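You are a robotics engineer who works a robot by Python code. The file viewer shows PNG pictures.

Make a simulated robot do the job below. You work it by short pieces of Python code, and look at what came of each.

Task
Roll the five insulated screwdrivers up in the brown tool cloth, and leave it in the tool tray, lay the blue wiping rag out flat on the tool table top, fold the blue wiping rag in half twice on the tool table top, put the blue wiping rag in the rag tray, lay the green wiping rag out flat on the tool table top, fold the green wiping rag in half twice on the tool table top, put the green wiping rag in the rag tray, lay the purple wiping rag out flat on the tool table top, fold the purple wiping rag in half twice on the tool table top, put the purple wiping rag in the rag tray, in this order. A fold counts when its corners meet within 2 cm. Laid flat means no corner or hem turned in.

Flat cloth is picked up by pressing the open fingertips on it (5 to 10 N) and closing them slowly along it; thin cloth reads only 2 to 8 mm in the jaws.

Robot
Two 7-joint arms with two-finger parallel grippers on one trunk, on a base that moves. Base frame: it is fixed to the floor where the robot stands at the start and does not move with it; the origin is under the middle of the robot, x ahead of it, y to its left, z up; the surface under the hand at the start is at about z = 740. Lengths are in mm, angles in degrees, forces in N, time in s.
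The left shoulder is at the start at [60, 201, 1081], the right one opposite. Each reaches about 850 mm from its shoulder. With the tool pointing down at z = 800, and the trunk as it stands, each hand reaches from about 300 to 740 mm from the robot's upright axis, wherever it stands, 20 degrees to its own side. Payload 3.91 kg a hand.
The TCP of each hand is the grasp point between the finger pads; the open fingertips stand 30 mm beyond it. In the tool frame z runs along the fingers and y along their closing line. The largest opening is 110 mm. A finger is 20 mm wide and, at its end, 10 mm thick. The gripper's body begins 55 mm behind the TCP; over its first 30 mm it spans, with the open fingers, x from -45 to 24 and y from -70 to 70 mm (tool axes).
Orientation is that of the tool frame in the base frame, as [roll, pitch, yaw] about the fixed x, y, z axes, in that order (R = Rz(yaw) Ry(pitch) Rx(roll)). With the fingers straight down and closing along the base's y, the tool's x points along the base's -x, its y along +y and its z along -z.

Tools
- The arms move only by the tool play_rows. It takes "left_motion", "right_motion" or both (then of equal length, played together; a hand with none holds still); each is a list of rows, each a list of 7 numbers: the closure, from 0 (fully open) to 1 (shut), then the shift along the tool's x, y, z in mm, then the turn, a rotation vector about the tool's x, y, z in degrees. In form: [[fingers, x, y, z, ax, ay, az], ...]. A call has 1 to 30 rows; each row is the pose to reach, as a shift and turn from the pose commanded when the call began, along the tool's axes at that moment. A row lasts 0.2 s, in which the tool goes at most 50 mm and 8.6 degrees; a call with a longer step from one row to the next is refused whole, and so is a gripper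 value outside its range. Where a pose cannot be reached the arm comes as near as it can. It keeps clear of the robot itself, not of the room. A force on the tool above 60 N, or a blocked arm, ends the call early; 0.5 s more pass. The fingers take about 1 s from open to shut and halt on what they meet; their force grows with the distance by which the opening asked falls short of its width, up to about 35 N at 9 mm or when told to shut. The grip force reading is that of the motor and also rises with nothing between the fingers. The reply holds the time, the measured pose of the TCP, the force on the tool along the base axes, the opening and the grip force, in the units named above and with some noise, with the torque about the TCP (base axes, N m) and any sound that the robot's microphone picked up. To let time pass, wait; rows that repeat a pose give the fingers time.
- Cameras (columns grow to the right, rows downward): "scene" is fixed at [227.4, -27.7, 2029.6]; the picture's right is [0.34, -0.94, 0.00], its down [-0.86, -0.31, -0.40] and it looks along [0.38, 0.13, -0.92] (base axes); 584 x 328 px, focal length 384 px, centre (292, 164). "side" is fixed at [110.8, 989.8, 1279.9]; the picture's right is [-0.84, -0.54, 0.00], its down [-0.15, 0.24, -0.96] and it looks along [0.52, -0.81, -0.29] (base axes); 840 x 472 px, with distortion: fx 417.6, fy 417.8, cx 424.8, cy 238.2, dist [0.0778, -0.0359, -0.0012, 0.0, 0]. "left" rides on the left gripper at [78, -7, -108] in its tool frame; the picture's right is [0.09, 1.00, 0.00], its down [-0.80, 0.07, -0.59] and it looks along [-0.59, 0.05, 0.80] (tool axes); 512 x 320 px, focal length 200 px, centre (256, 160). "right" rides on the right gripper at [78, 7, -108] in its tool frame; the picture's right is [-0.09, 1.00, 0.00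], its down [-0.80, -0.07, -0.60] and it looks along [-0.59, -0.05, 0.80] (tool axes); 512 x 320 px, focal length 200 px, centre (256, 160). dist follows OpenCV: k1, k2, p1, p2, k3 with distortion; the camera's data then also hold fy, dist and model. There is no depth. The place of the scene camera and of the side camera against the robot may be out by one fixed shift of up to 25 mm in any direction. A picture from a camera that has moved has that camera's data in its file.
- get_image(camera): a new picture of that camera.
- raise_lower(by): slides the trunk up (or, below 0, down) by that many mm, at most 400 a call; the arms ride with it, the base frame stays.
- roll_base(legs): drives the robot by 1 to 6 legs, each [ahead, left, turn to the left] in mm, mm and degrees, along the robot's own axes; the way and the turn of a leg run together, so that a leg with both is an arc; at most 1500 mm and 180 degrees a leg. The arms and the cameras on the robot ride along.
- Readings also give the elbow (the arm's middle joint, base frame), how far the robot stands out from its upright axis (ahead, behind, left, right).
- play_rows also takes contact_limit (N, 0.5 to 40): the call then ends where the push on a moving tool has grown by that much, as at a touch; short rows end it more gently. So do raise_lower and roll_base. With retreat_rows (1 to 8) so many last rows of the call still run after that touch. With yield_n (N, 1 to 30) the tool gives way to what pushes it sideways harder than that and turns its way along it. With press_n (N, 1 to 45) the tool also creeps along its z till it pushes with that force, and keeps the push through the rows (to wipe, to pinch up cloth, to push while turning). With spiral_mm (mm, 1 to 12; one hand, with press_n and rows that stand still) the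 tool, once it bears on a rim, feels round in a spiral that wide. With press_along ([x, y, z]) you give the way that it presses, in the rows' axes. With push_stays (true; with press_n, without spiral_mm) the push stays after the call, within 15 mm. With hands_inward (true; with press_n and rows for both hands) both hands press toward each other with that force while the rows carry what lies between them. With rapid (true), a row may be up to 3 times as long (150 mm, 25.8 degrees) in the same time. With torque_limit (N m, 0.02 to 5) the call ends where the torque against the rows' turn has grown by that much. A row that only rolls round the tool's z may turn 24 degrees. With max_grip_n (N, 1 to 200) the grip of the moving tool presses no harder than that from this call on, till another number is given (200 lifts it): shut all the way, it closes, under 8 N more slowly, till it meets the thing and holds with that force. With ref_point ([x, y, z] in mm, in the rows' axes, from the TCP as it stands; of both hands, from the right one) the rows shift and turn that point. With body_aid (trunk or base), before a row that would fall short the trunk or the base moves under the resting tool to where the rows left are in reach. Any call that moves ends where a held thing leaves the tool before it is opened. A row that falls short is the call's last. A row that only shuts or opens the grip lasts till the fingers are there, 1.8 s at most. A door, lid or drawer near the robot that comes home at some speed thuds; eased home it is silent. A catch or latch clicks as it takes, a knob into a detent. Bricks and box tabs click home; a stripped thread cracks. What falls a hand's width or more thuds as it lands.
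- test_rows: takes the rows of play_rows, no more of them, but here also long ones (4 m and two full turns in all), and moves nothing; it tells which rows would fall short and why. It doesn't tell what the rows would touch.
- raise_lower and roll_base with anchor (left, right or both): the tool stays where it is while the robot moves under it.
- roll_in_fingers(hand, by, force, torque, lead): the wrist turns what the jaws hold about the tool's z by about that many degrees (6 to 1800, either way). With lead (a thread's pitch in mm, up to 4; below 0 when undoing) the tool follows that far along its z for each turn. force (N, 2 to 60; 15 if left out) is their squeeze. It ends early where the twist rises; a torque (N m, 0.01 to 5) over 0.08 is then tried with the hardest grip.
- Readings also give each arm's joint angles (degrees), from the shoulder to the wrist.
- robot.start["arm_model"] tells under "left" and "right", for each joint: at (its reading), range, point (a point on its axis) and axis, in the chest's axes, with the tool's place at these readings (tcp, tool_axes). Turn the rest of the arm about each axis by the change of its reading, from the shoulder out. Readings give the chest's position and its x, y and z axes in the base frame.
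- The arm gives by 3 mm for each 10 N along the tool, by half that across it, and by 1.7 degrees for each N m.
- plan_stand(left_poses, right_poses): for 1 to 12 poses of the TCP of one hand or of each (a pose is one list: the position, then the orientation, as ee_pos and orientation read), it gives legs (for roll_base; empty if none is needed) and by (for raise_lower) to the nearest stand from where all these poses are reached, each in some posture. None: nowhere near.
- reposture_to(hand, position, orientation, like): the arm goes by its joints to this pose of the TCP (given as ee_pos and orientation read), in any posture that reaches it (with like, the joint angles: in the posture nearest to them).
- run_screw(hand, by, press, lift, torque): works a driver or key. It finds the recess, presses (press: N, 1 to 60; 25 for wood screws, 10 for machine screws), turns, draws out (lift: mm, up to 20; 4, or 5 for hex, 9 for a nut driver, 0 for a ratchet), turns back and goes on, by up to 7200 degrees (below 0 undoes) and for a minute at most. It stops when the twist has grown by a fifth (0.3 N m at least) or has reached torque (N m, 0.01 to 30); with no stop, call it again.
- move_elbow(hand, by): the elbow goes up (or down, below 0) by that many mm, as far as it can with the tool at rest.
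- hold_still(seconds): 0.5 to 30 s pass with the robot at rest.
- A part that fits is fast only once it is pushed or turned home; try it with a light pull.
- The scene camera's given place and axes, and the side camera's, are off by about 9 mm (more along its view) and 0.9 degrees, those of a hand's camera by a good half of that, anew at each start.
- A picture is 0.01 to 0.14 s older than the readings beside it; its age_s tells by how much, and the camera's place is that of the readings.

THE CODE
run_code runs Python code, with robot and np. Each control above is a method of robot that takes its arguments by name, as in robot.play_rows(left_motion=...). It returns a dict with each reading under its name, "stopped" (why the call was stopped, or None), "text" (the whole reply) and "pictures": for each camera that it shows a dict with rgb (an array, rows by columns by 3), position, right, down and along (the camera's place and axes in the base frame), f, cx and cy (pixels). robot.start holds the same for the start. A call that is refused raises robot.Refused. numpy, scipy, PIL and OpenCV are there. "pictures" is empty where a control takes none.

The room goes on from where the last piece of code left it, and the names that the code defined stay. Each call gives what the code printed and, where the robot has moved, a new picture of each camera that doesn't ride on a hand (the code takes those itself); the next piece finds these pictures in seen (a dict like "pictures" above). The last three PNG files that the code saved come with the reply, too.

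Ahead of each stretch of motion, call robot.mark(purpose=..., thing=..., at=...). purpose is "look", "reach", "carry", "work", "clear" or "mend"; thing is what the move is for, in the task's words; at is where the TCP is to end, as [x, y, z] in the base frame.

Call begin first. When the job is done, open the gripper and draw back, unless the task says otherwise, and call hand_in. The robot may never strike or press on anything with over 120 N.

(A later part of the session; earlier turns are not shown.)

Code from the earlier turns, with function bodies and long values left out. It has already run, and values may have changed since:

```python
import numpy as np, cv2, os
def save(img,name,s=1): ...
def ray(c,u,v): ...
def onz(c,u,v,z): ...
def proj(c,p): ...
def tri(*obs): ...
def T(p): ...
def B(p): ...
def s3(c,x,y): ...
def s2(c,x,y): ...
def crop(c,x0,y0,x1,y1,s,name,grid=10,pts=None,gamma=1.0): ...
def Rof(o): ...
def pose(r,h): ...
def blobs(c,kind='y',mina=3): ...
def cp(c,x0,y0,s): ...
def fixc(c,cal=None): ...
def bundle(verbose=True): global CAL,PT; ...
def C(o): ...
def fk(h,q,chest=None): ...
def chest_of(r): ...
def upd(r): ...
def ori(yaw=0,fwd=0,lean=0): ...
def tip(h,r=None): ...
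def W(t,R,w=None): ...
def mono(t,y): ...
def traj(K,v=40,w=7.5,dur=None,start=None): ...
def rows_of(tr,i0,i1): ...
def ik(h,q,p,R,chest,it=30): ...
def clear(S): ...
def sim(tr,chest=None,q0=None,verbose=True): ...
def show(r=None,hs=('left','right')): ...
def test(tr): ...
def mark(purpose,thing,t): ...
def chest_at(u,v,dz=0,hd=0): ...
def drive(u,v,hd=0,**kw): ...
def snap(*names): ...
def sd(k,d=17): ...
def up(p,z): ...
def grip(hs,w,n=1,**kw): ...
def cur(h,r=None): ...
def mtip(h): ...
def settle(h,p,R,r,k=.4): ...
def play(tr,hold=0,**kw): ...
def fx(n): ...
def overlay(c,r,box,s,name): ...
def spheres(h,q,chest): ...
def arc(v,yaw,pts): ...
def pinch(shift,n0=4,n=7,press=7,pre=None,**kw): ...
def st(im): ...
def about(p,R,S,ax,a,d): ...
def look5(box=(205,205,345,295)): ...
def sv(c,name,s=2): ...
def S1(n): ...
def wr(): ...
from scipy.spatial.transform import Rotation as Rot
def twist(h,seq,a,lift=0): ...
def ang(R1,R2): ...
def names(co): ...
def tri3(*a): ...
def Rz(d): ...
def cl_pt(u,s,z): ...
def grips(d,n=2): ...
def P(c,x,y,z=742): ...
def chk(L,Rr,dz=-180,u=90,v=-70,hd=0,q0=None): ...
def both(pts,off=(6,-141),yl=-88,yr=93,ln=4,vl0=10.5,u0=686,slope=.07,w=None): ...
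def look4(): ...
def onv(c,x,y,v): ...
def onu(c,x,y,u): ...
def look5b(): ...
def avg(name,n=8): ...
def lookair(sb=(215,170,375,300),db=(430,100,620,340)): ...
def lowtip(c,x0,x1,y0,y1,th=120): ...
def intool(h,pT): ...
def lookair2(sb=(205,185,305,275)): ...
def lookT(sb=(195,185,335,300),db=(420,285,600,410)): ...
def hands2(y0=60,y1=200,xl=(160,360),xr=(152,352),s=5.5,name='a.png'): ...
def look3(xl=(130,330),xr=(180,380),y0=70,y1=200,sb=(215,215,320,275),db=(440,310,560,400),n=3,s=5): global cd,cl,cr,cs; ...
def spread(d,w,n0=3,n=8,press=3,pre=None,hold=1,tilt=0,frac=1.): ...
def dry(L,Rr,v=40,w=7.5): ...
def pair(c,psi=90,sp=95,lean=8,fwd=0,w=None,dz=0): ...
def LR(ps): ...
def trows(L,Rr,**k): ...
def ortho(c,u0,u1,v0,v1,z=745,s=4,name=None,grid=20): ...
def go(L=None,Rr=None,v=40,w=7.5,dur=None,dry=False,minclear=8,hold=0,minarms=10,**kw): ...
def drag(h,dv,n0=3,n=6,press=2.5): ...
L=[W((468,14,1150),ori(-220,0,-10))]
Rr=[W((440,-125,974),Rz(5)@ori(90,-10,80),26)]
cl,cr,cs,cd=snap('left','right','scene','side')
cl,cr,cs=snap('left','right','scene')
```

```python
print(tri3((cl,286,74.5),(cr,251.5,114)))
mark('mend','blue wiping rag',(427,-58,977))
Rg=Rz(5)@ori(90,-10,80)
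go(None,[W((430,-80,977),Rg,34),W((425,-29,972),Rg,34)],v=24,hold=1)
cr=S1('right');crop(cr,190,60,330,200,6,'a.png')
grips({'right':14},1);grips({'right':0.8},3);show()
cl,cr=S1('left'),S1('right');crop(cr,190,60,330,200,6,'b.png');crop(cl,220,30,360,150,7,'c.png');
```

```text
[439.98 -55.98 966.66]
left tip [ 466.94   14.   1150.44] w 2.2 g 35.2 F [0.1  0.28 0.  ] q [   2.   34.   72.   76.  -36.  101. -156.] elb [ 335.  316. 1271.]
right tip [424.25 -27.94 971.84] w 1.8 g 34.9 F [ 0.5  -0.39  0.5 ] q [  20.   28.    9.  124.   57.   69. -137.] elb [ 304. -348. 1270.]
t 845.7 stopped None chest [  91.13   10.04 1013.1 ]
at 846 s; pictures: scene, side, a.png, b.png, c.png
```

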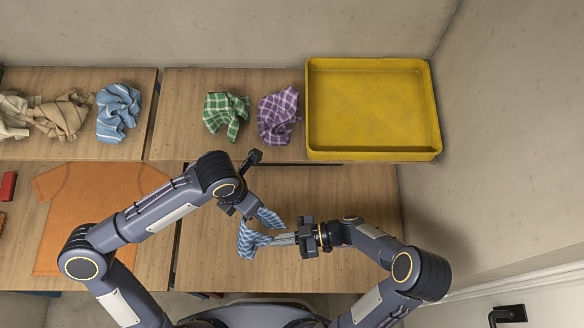

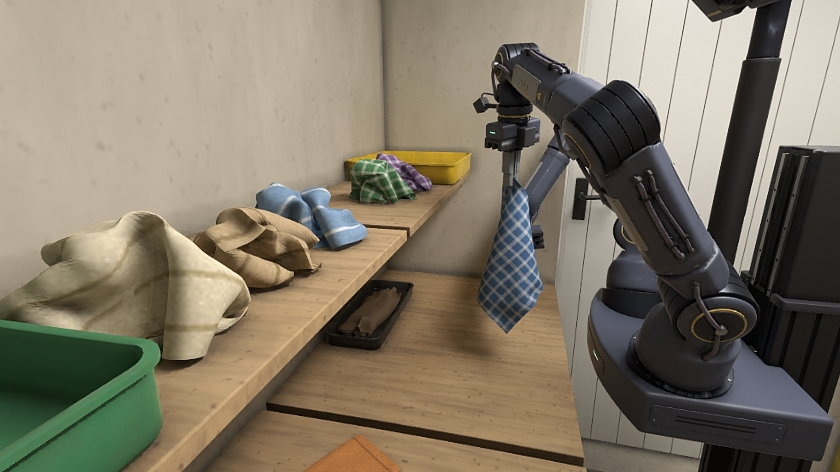

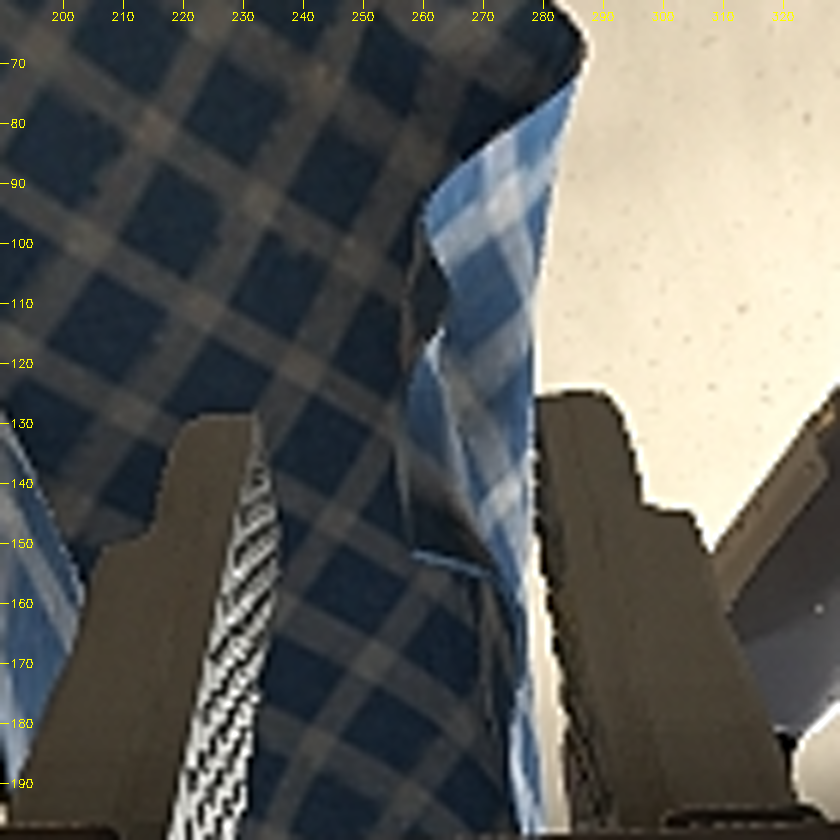

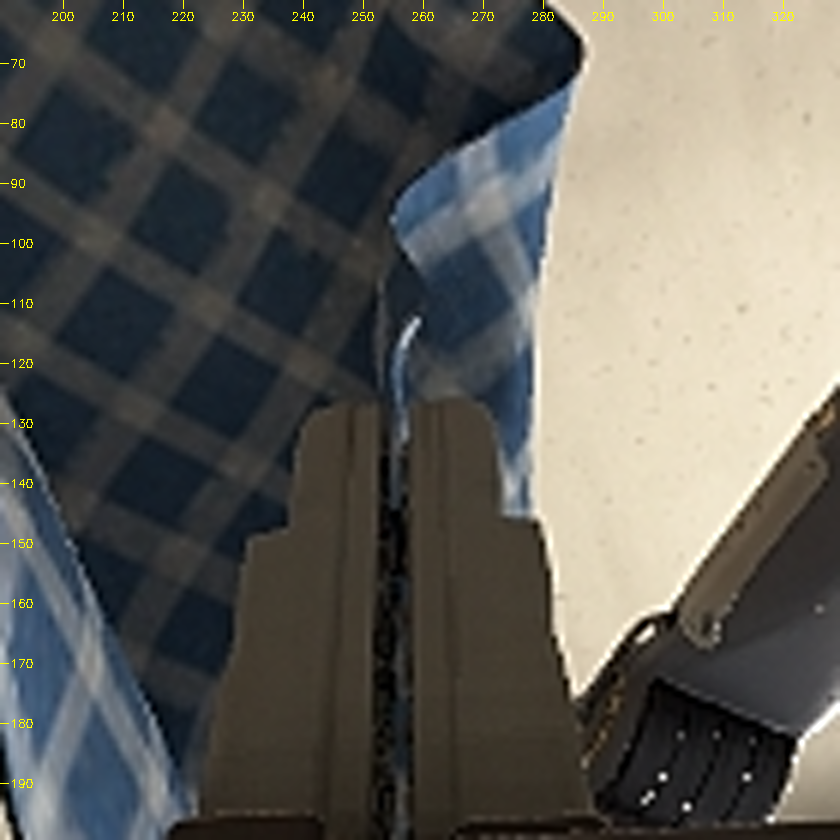

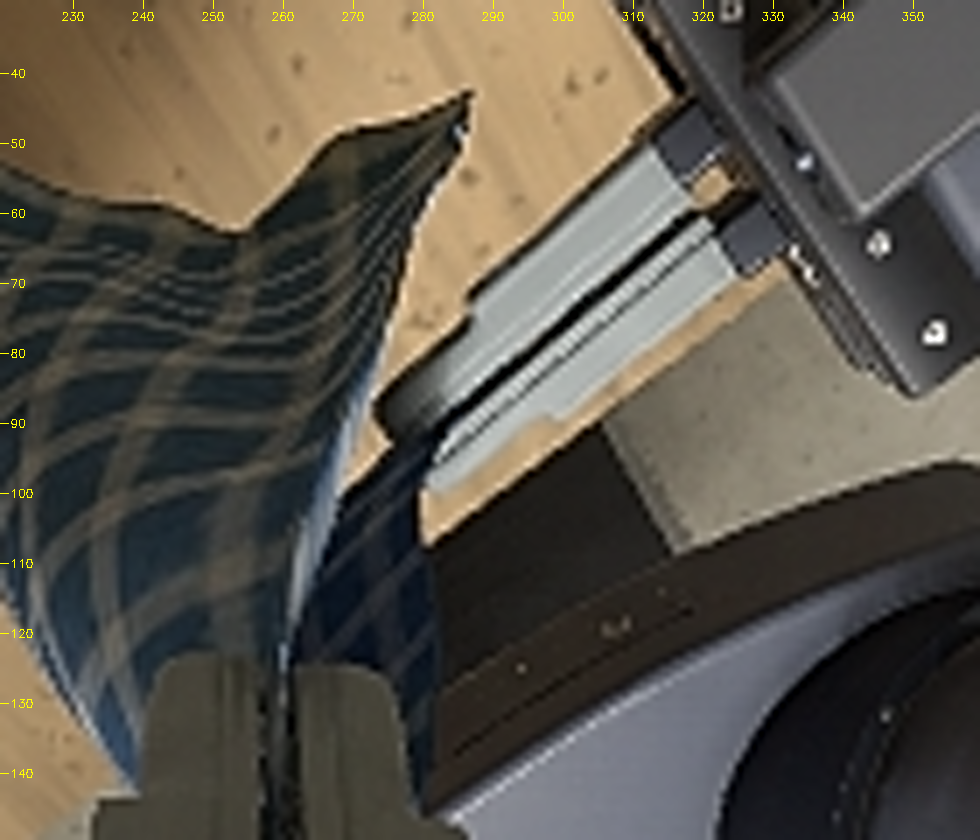

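```python
mark('mend','blue wiping rag',(400,95,1055))
L=[W((455,35,1135),ori(-175,0,-12)),W((432,65,1095),ori(-128,0,-16)),W((410,88,1050),ori(-96,0,-20)),W((400,95,1025),ori(-90,0,-20))]
Rr=[W((420,-48,985),Rz(3)@ori(90,-6,66)),W((412,-78,1005),ori(90,-2,48)),W((404,-103,1020),ori(90,0,30)),W((400,-110,1025),ori(90,0,20))]
for a,b in zip(L,Rr): print(np.linalg.norm(a[0]+30*a[1][:,2]-b[0]-30*b[1][:,2]).round(),end=' ')
dry(L,Rr,v=30)
go(L,Rr,v=30);upd(robot.hold_still(seconds=1.0));show()
cl,cr,cs,cd=lookair((200,170,340,300),(460,190,620,380))
```

```text
175.0 170.0 193.0 205.0  sim left rows 21 clear (125, 'body-shelf', 18) ikerr 0.3 q [ 28.  -2.  51. 116.   2.  65. -68.] elbow [ 138.  322. 1332.]
 sim right rows 21 clear (66, 'upper-wallR', 0) ikerr 0.3 q [  3.  -5.  19. 117.   2.  68. -74.] elbow [ 122. -306. 1329.]
 arms (184, 'body/body', 14)
left tip [ 397.84   96.42 1026.13] w 2.0 g 35.1 F [ 0.17  0.47 -0.3 ] q [ 26.  -3.  50. 116.   2.  66. -68.] elb [ 135.  323. 1331.]
right tip [ 398.23 -111.72 1027.35] w 1.8 g 35.2 F [ 0.73 -0.05  1.  ] q [  4.  -6.  20. 117.   2.  68. -74.] elb [ 117. -304. 1329.]
t 852.2 stopped None chest [  90.66   10.21 1013.3 ]
at 852 s; pictures: scene, side, a.png, b.png, c.png
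```

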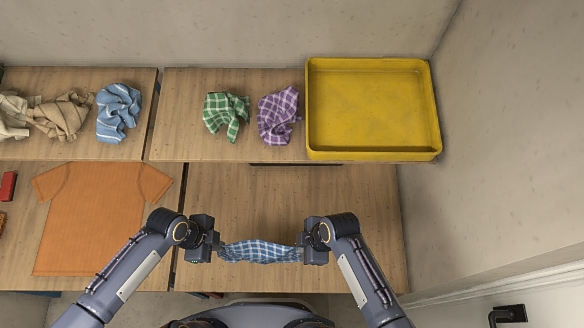

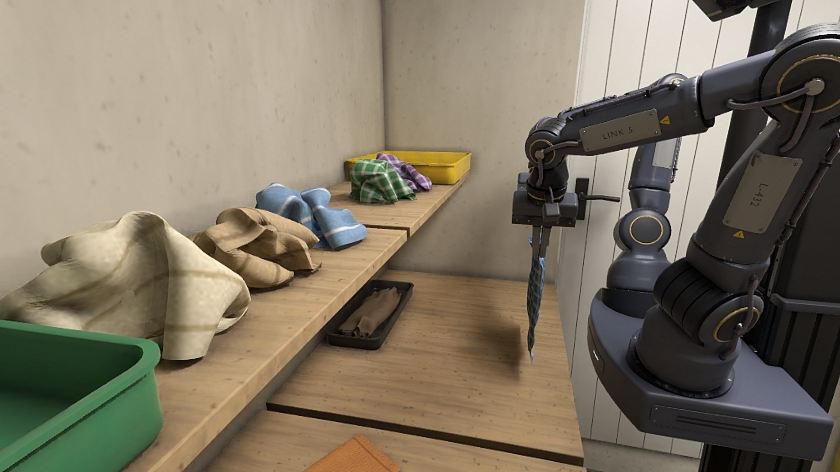

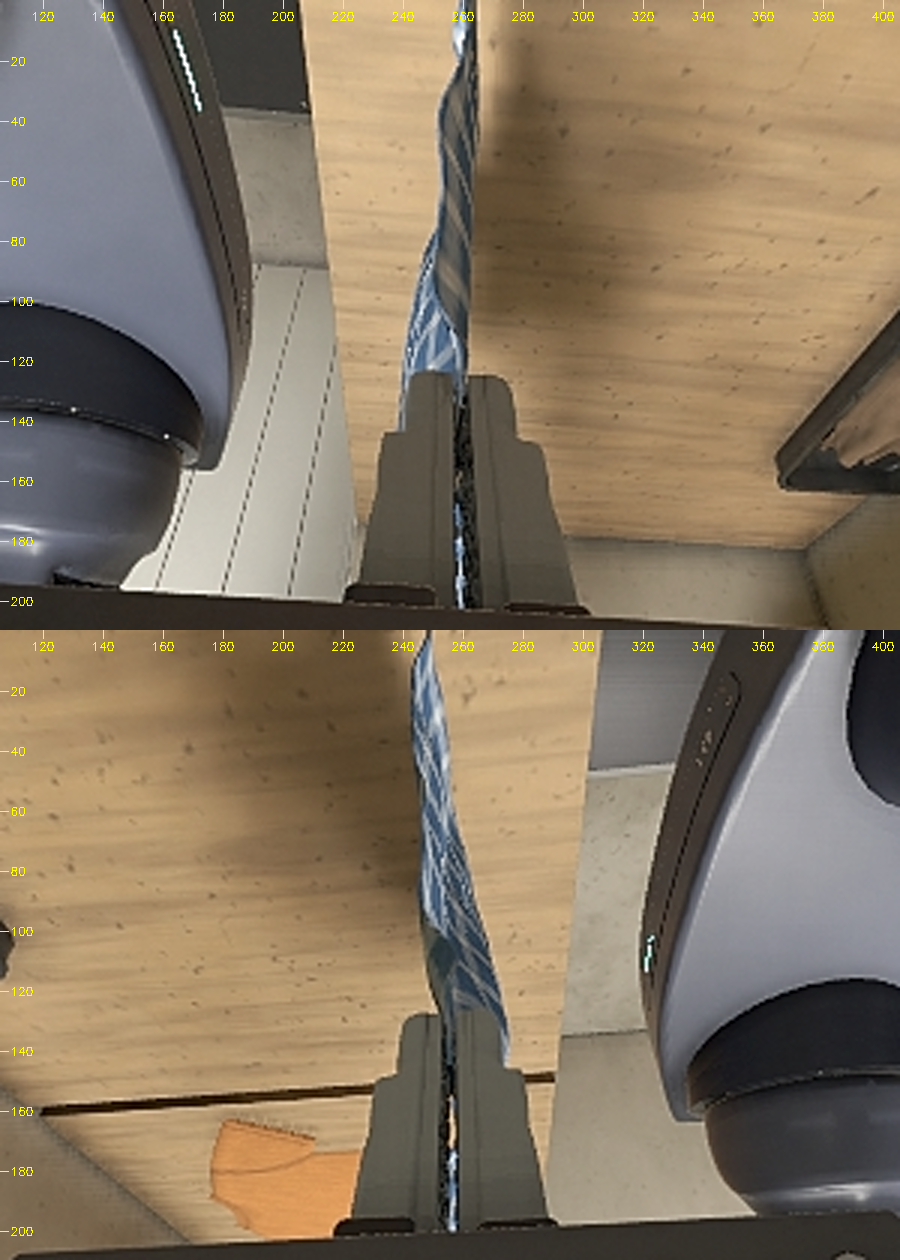

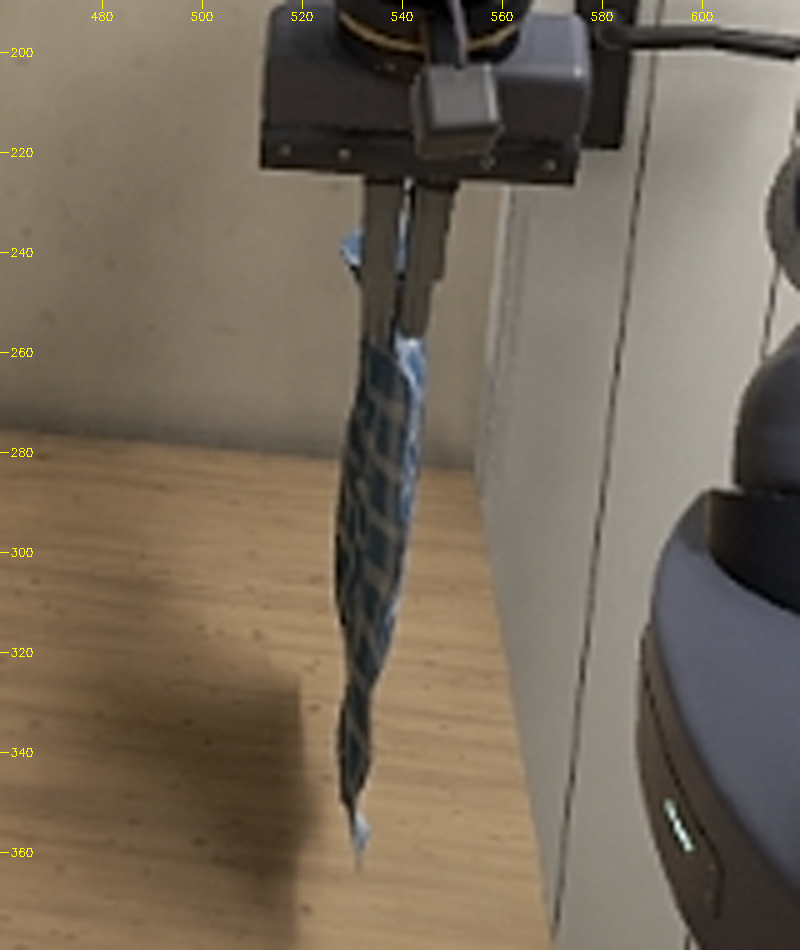

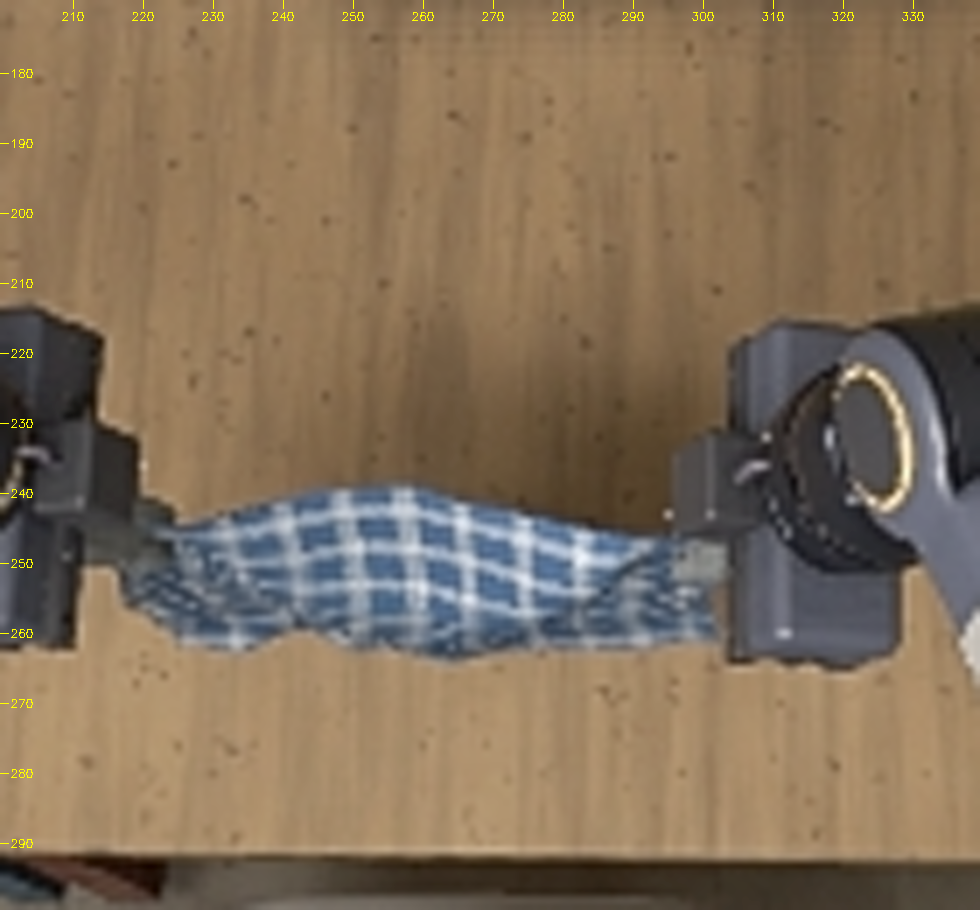

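```python
print(onv(cd,531,363,112).round(),onv(cd,531,363,95).round())
mark('work','blue wiping rag',(645,100,778))
def two(u,z,fwd,sp=214,vc=-8,lean=20,w=None,du=0):
    f=Rot.from_euler('y',-fwd,degrees=True).as_matrix()
    return W((u+du/2,vc+sp/2,z),f@ori(-90,0,-lean),w),W((u-du/2,vc-sp/2,z),f@ori(90,0,lean),w)
ps=[two(398,992,2,212),two(412,962,5),two(478,903,14),two(545,840,22),two(600,790,24),two(630,764,22),two(645,754,20)]
L,Rr=LR(ps);dry(L,Rr,v=24)
```

```text
[397. 112. 790.] [396.  95. 780.]
 sim left rows 17 clear (66, 'fore-shelf', 17) ikerr 0.3 q [ 14.  54.  22.  98. -57.  18. -48.] elbow [ 413.  343. 1177.]
 sim right rows 17 clear (64, 'fore-shelf', 17) ikerr 0.3 q [ 10.  50.   9.  99. -20.  13. -83.] elbow [ 405. -307. 1202.]
 arms (200, 'body/body', 0)
at 852 s; pictures: none, as the robot has not moved
```

```python
ps=[two(404,992,2,212),two(422,962,5),two(490,903,14),two(557,840,22),two(612,790,24),two(642,764,22),two(658,753,19)]
L,Rr=LR(ps)
go(L,Rr,v=24,hold=2);show()
look3(xl=(20,340),xr=(172,492),y0=60,y1=200,s=3.6,sb=(210,175,325,275),db=(400,300,560,400))
```

```text
left tip [659.74  97.75 750.65] w 2.0 g 35.0 F [ 0.2  -0.92  0.3 ] q [ 14.  56.  24.  95. -54.  21. -51.] elb [ 420.  343. 1166.]
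right tip [ 658.17 -113.27  752.2 ] w 1.8 g 35.8 F [-0.81  0.4   0.1 ] q [ 10.  51.  10.  96. -20.  16. -83.] elb [ 409. -307. 1194.]
t 856.2 stopped None chest [  90.64    9.26 1011.7 ]
at 856 s; pictures: scene, side, a.png, b.png, c.png
```

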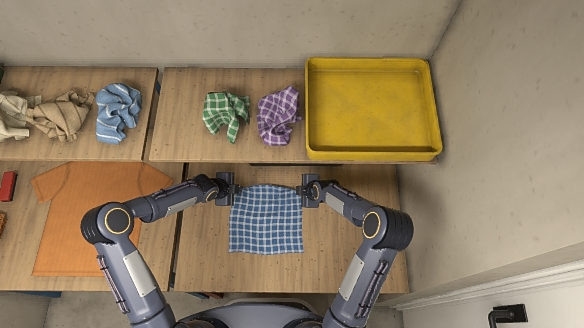

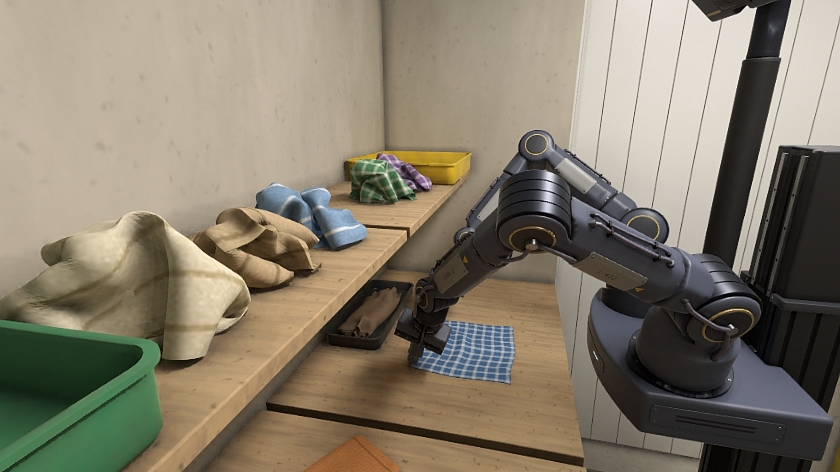

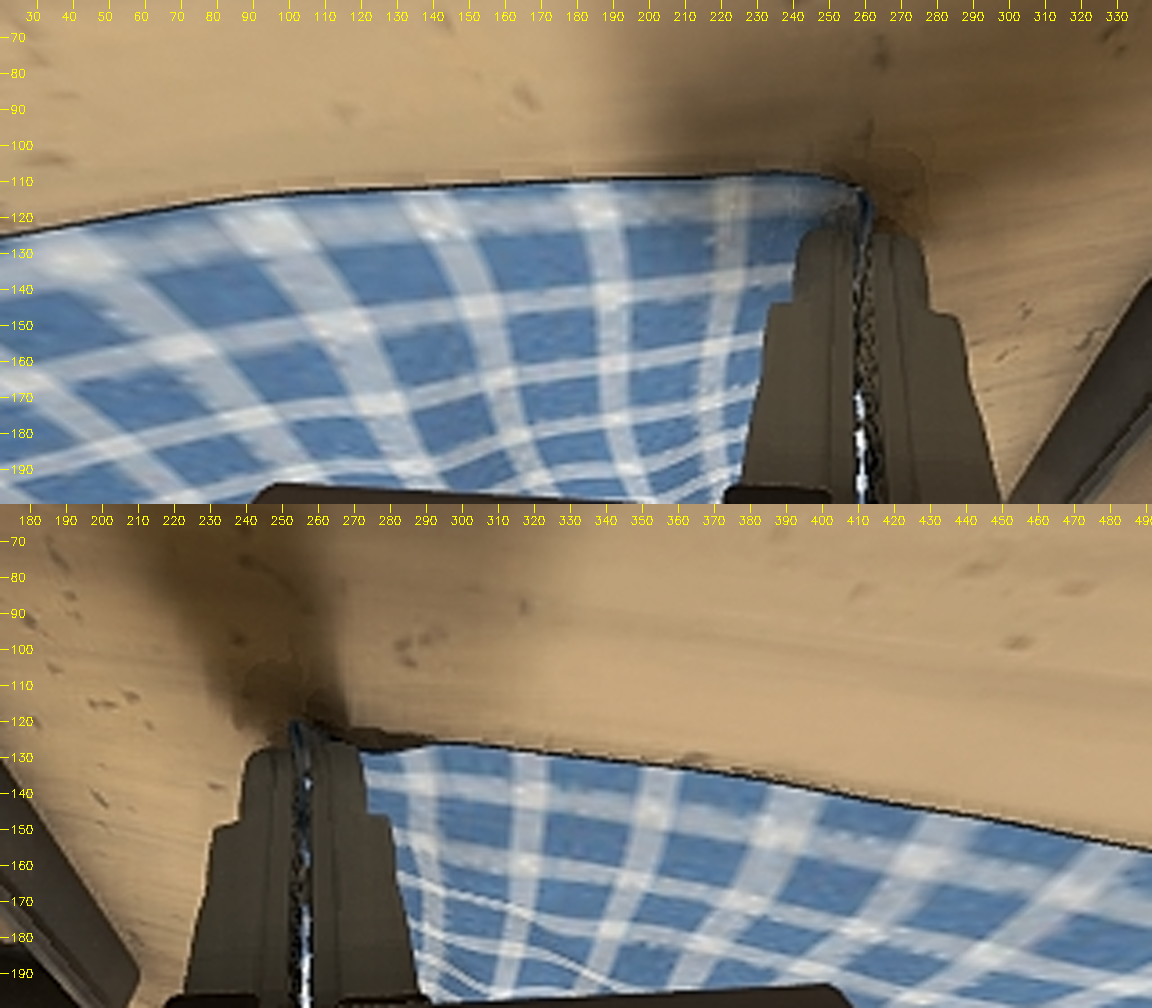

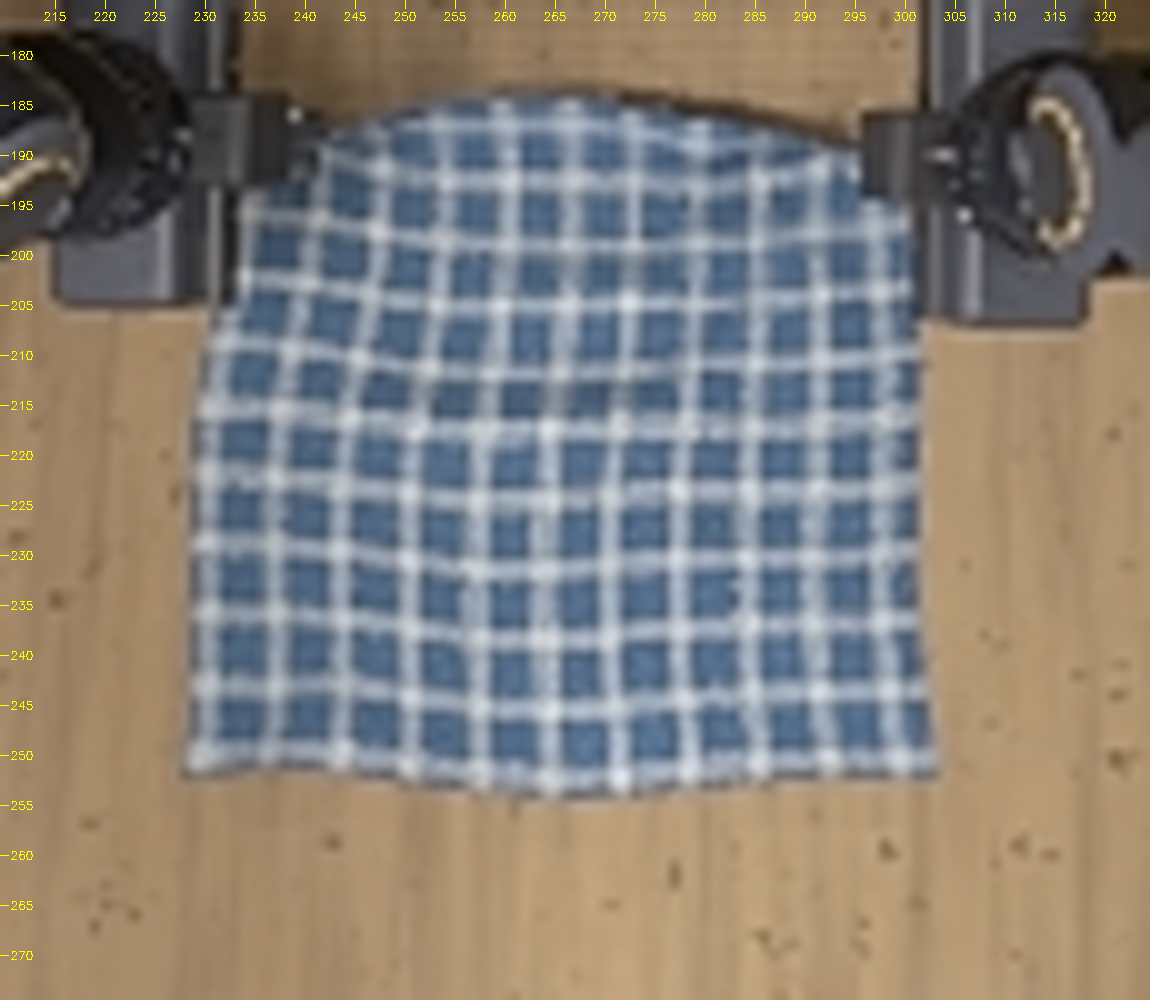

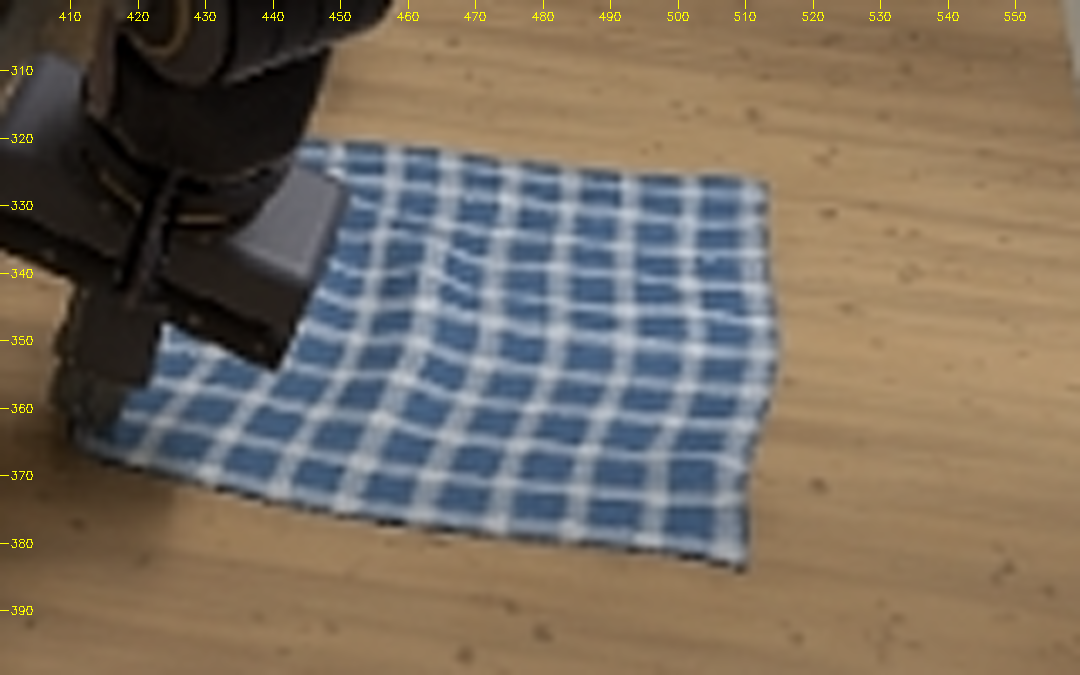

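```python
print(P(cs,227.7,252.3,741),P(cs,303.3,252.2,741),P(cd,510.3,384,741),P(cd,513,326.5,741))
mark('work','blue wiping rag',(457,100,778))
ps=[two(642,777,18,213,-7),two(602,810,17,213,-7),two(555,822,16,213,-7),two(506,802,16,213,-6),two(476,774,16,213,-6),two(463,758,16,213,-6)]
L,Rr=LR(ps);dry(L,Rr,v=24)
go(L,Rr,v=24,hold=2);show()
look3(xl=(180,420),xr=(92,332),y0=70,y1=200,s=4.6,sb=(215,195,320,270),db=(430,310,550,400))
```

```text
[435.5 123.5 741. ] [ 438.4 -130.   741. ] [435.7 123.8 741. ] [ 437.8 -132.6  741. ]
 sim left rows 12 clear (54, 'fore-shelf', 2) ikerr 0.2 q [-23.  42. -21. 133. -57. -15. -30.] elbow [ 357.  217. 1277.]
 sim right rows 12 clear (52, 'fore-shelf', 2) ikerr 0.2 q [  2.  37.  -1. 134. -21.  -6. -77.] elbow [ 354. -292. 1262.]
 arms (206, 'body/body', 0)
left tip [463.25 101.08 756.95] w 2.0 g 35.0 F [ 0.28 -0.1   0.2 ] q [-23.  42. -22. 133. -58. -15. -29.] elb [ 358.  217. 1279.]
right tip [ 462.6  -113.55  756.18] w 1.8 g 35.0 F [-0.19  0.07 -0.2 ] q [  3.  37.  -1. 134. -22.  -7. -77.] elb [ 355. -295. 1261.]
t 859.2 stopped None chest [  90.2    9.2 1011.4]
at 859 s; pictures: scene, side, a.png, b.png, c.png
```

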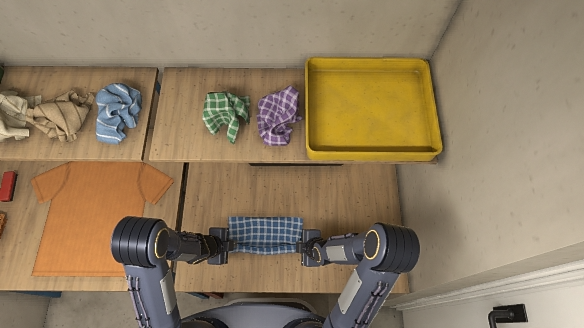

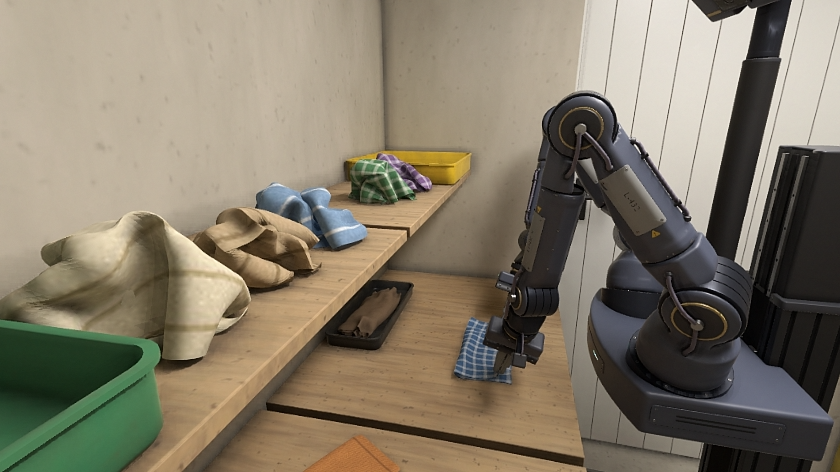

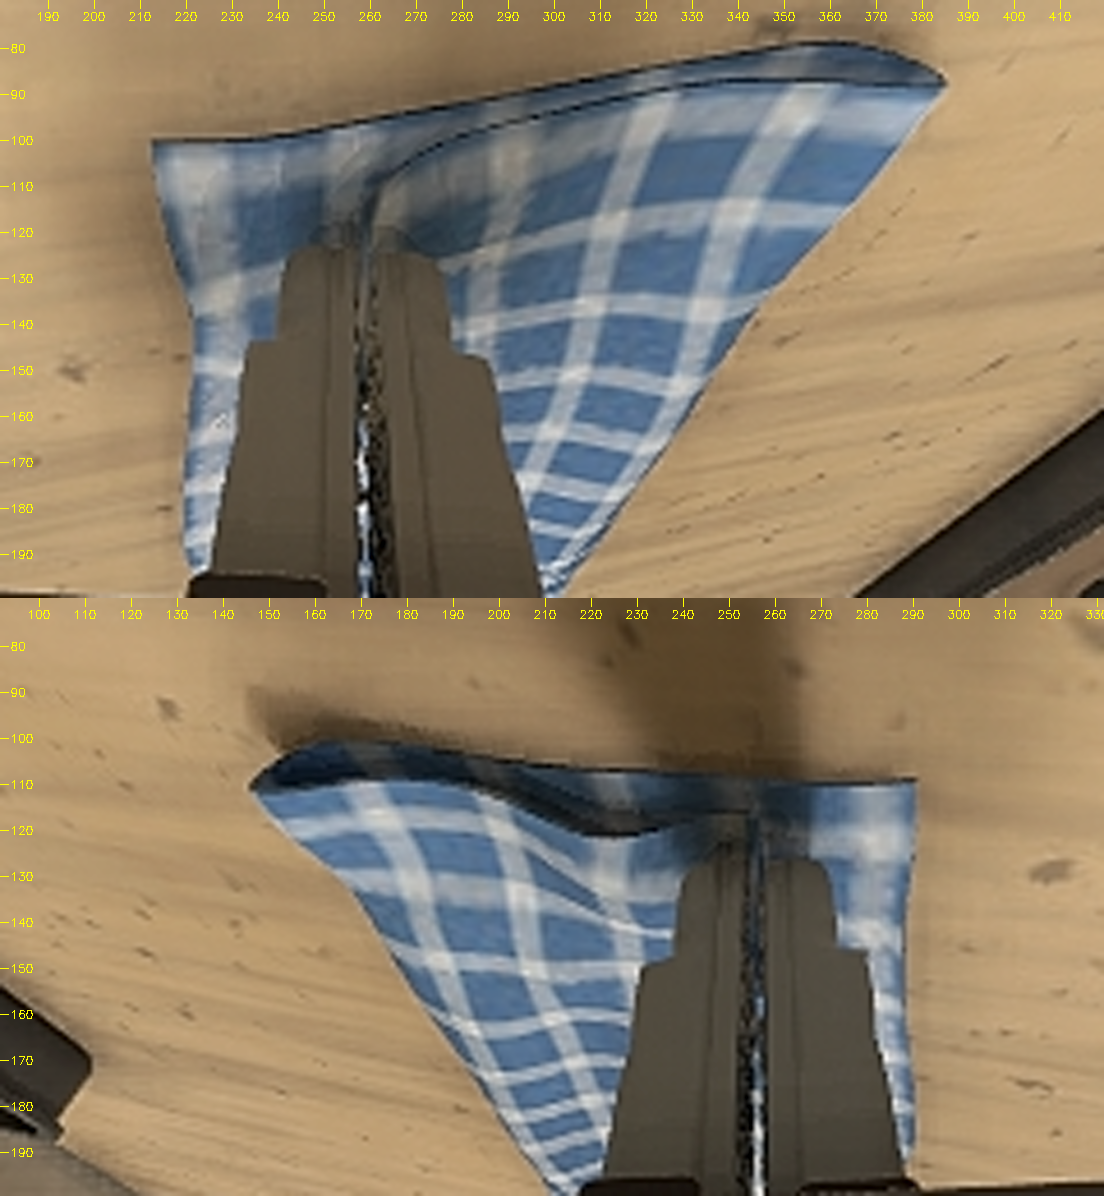

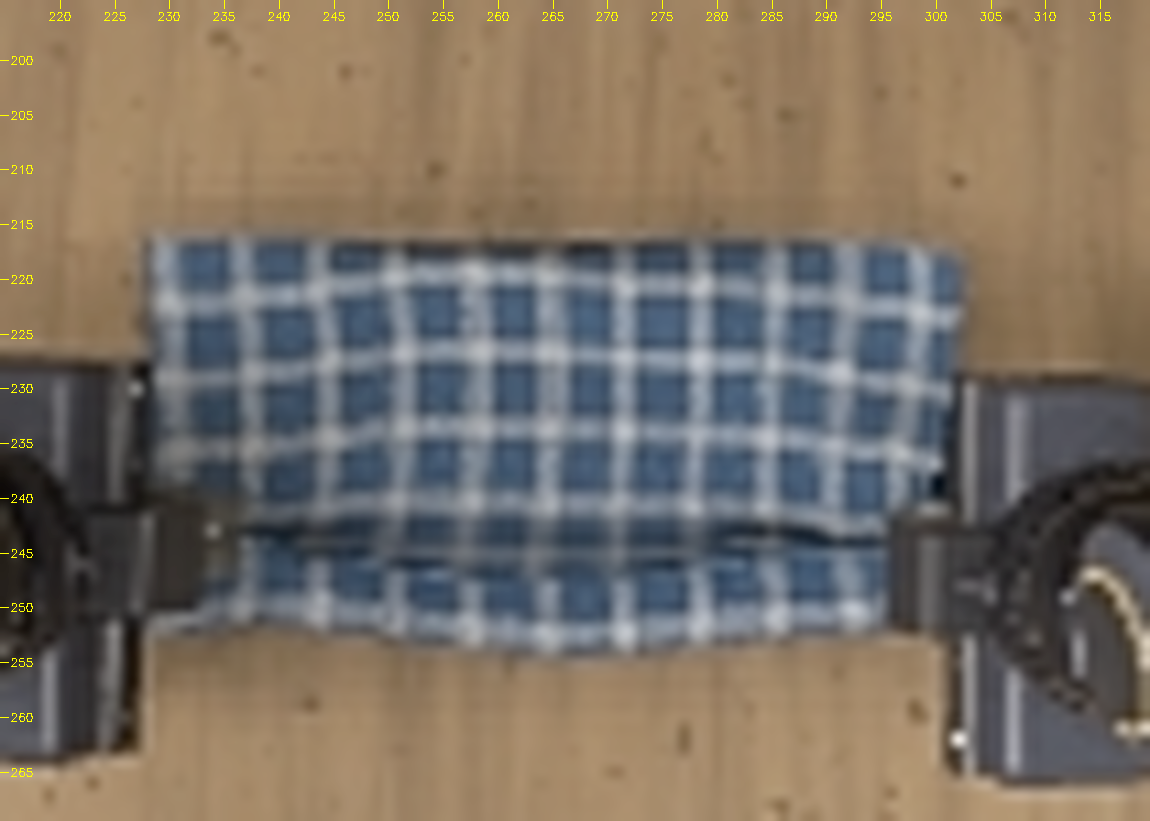

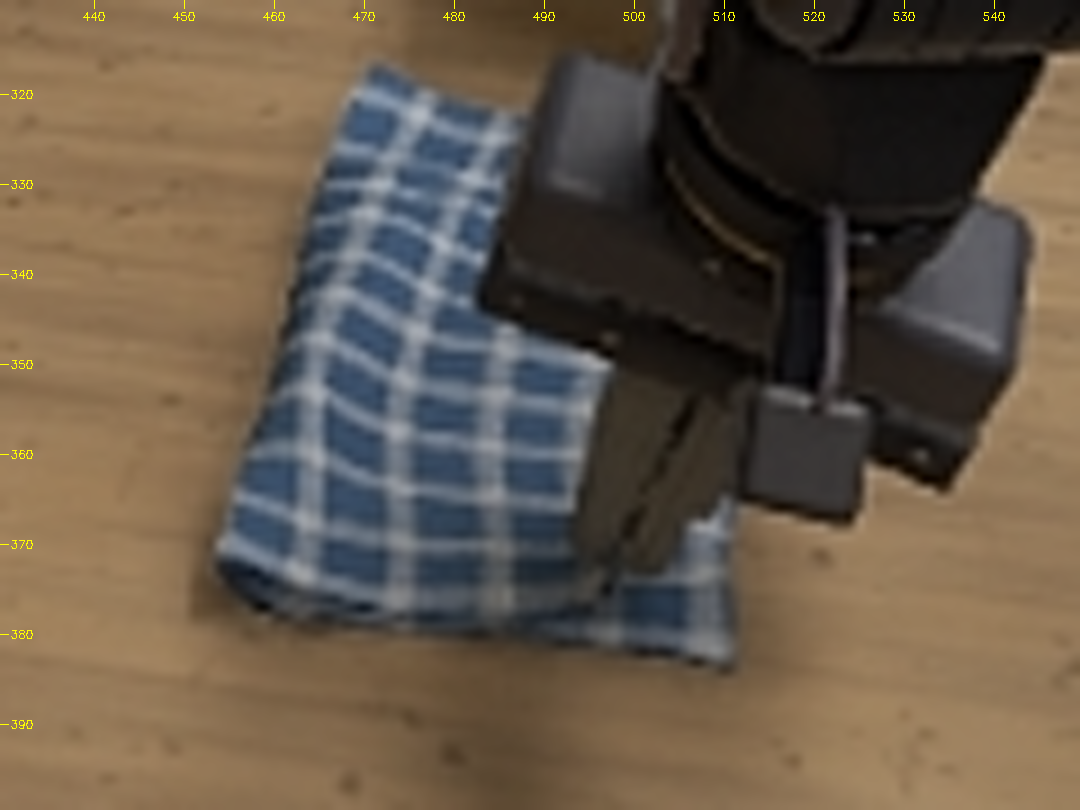

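```python
print(P(cl,213,100,741),P(cr,291,109,741))
ps=[two(472,764,16,215,-6),two(472,752,16,216,-6)]
L,Rr=LR(ps)
go(L,Rr,v=9,hold=1);show()
look3(xl=(180,420),xr=(92,332),y0=70,y1=200,s=4.6,sb=(215,195,320,270),db=(430,310,550,400))
```

```text
[437.2 123.6 741. ] [ 438.4 -135.4  741. ]
left tip [472.24 101.54 752.92] w 2.0 g 34.7 F [ 0.   0.  -0.5] q [-22.  44. -22. 132. -58. -16. -29.] elb [ 368.  217. 1270.]
right tip [ 472.77 -113.19  753.39] w 1.8 g 35.0 F [0.39 0.5  2.5 ] q [  4.  38.  -1. 132. -23.  -6. -77.] elb [ 363. -295. 1255.]
t 860.5 stopped None chest [  90.2    9.2 1011.4]
at 860 s; pictures: scene, side, a.png, b.png, c.png
```

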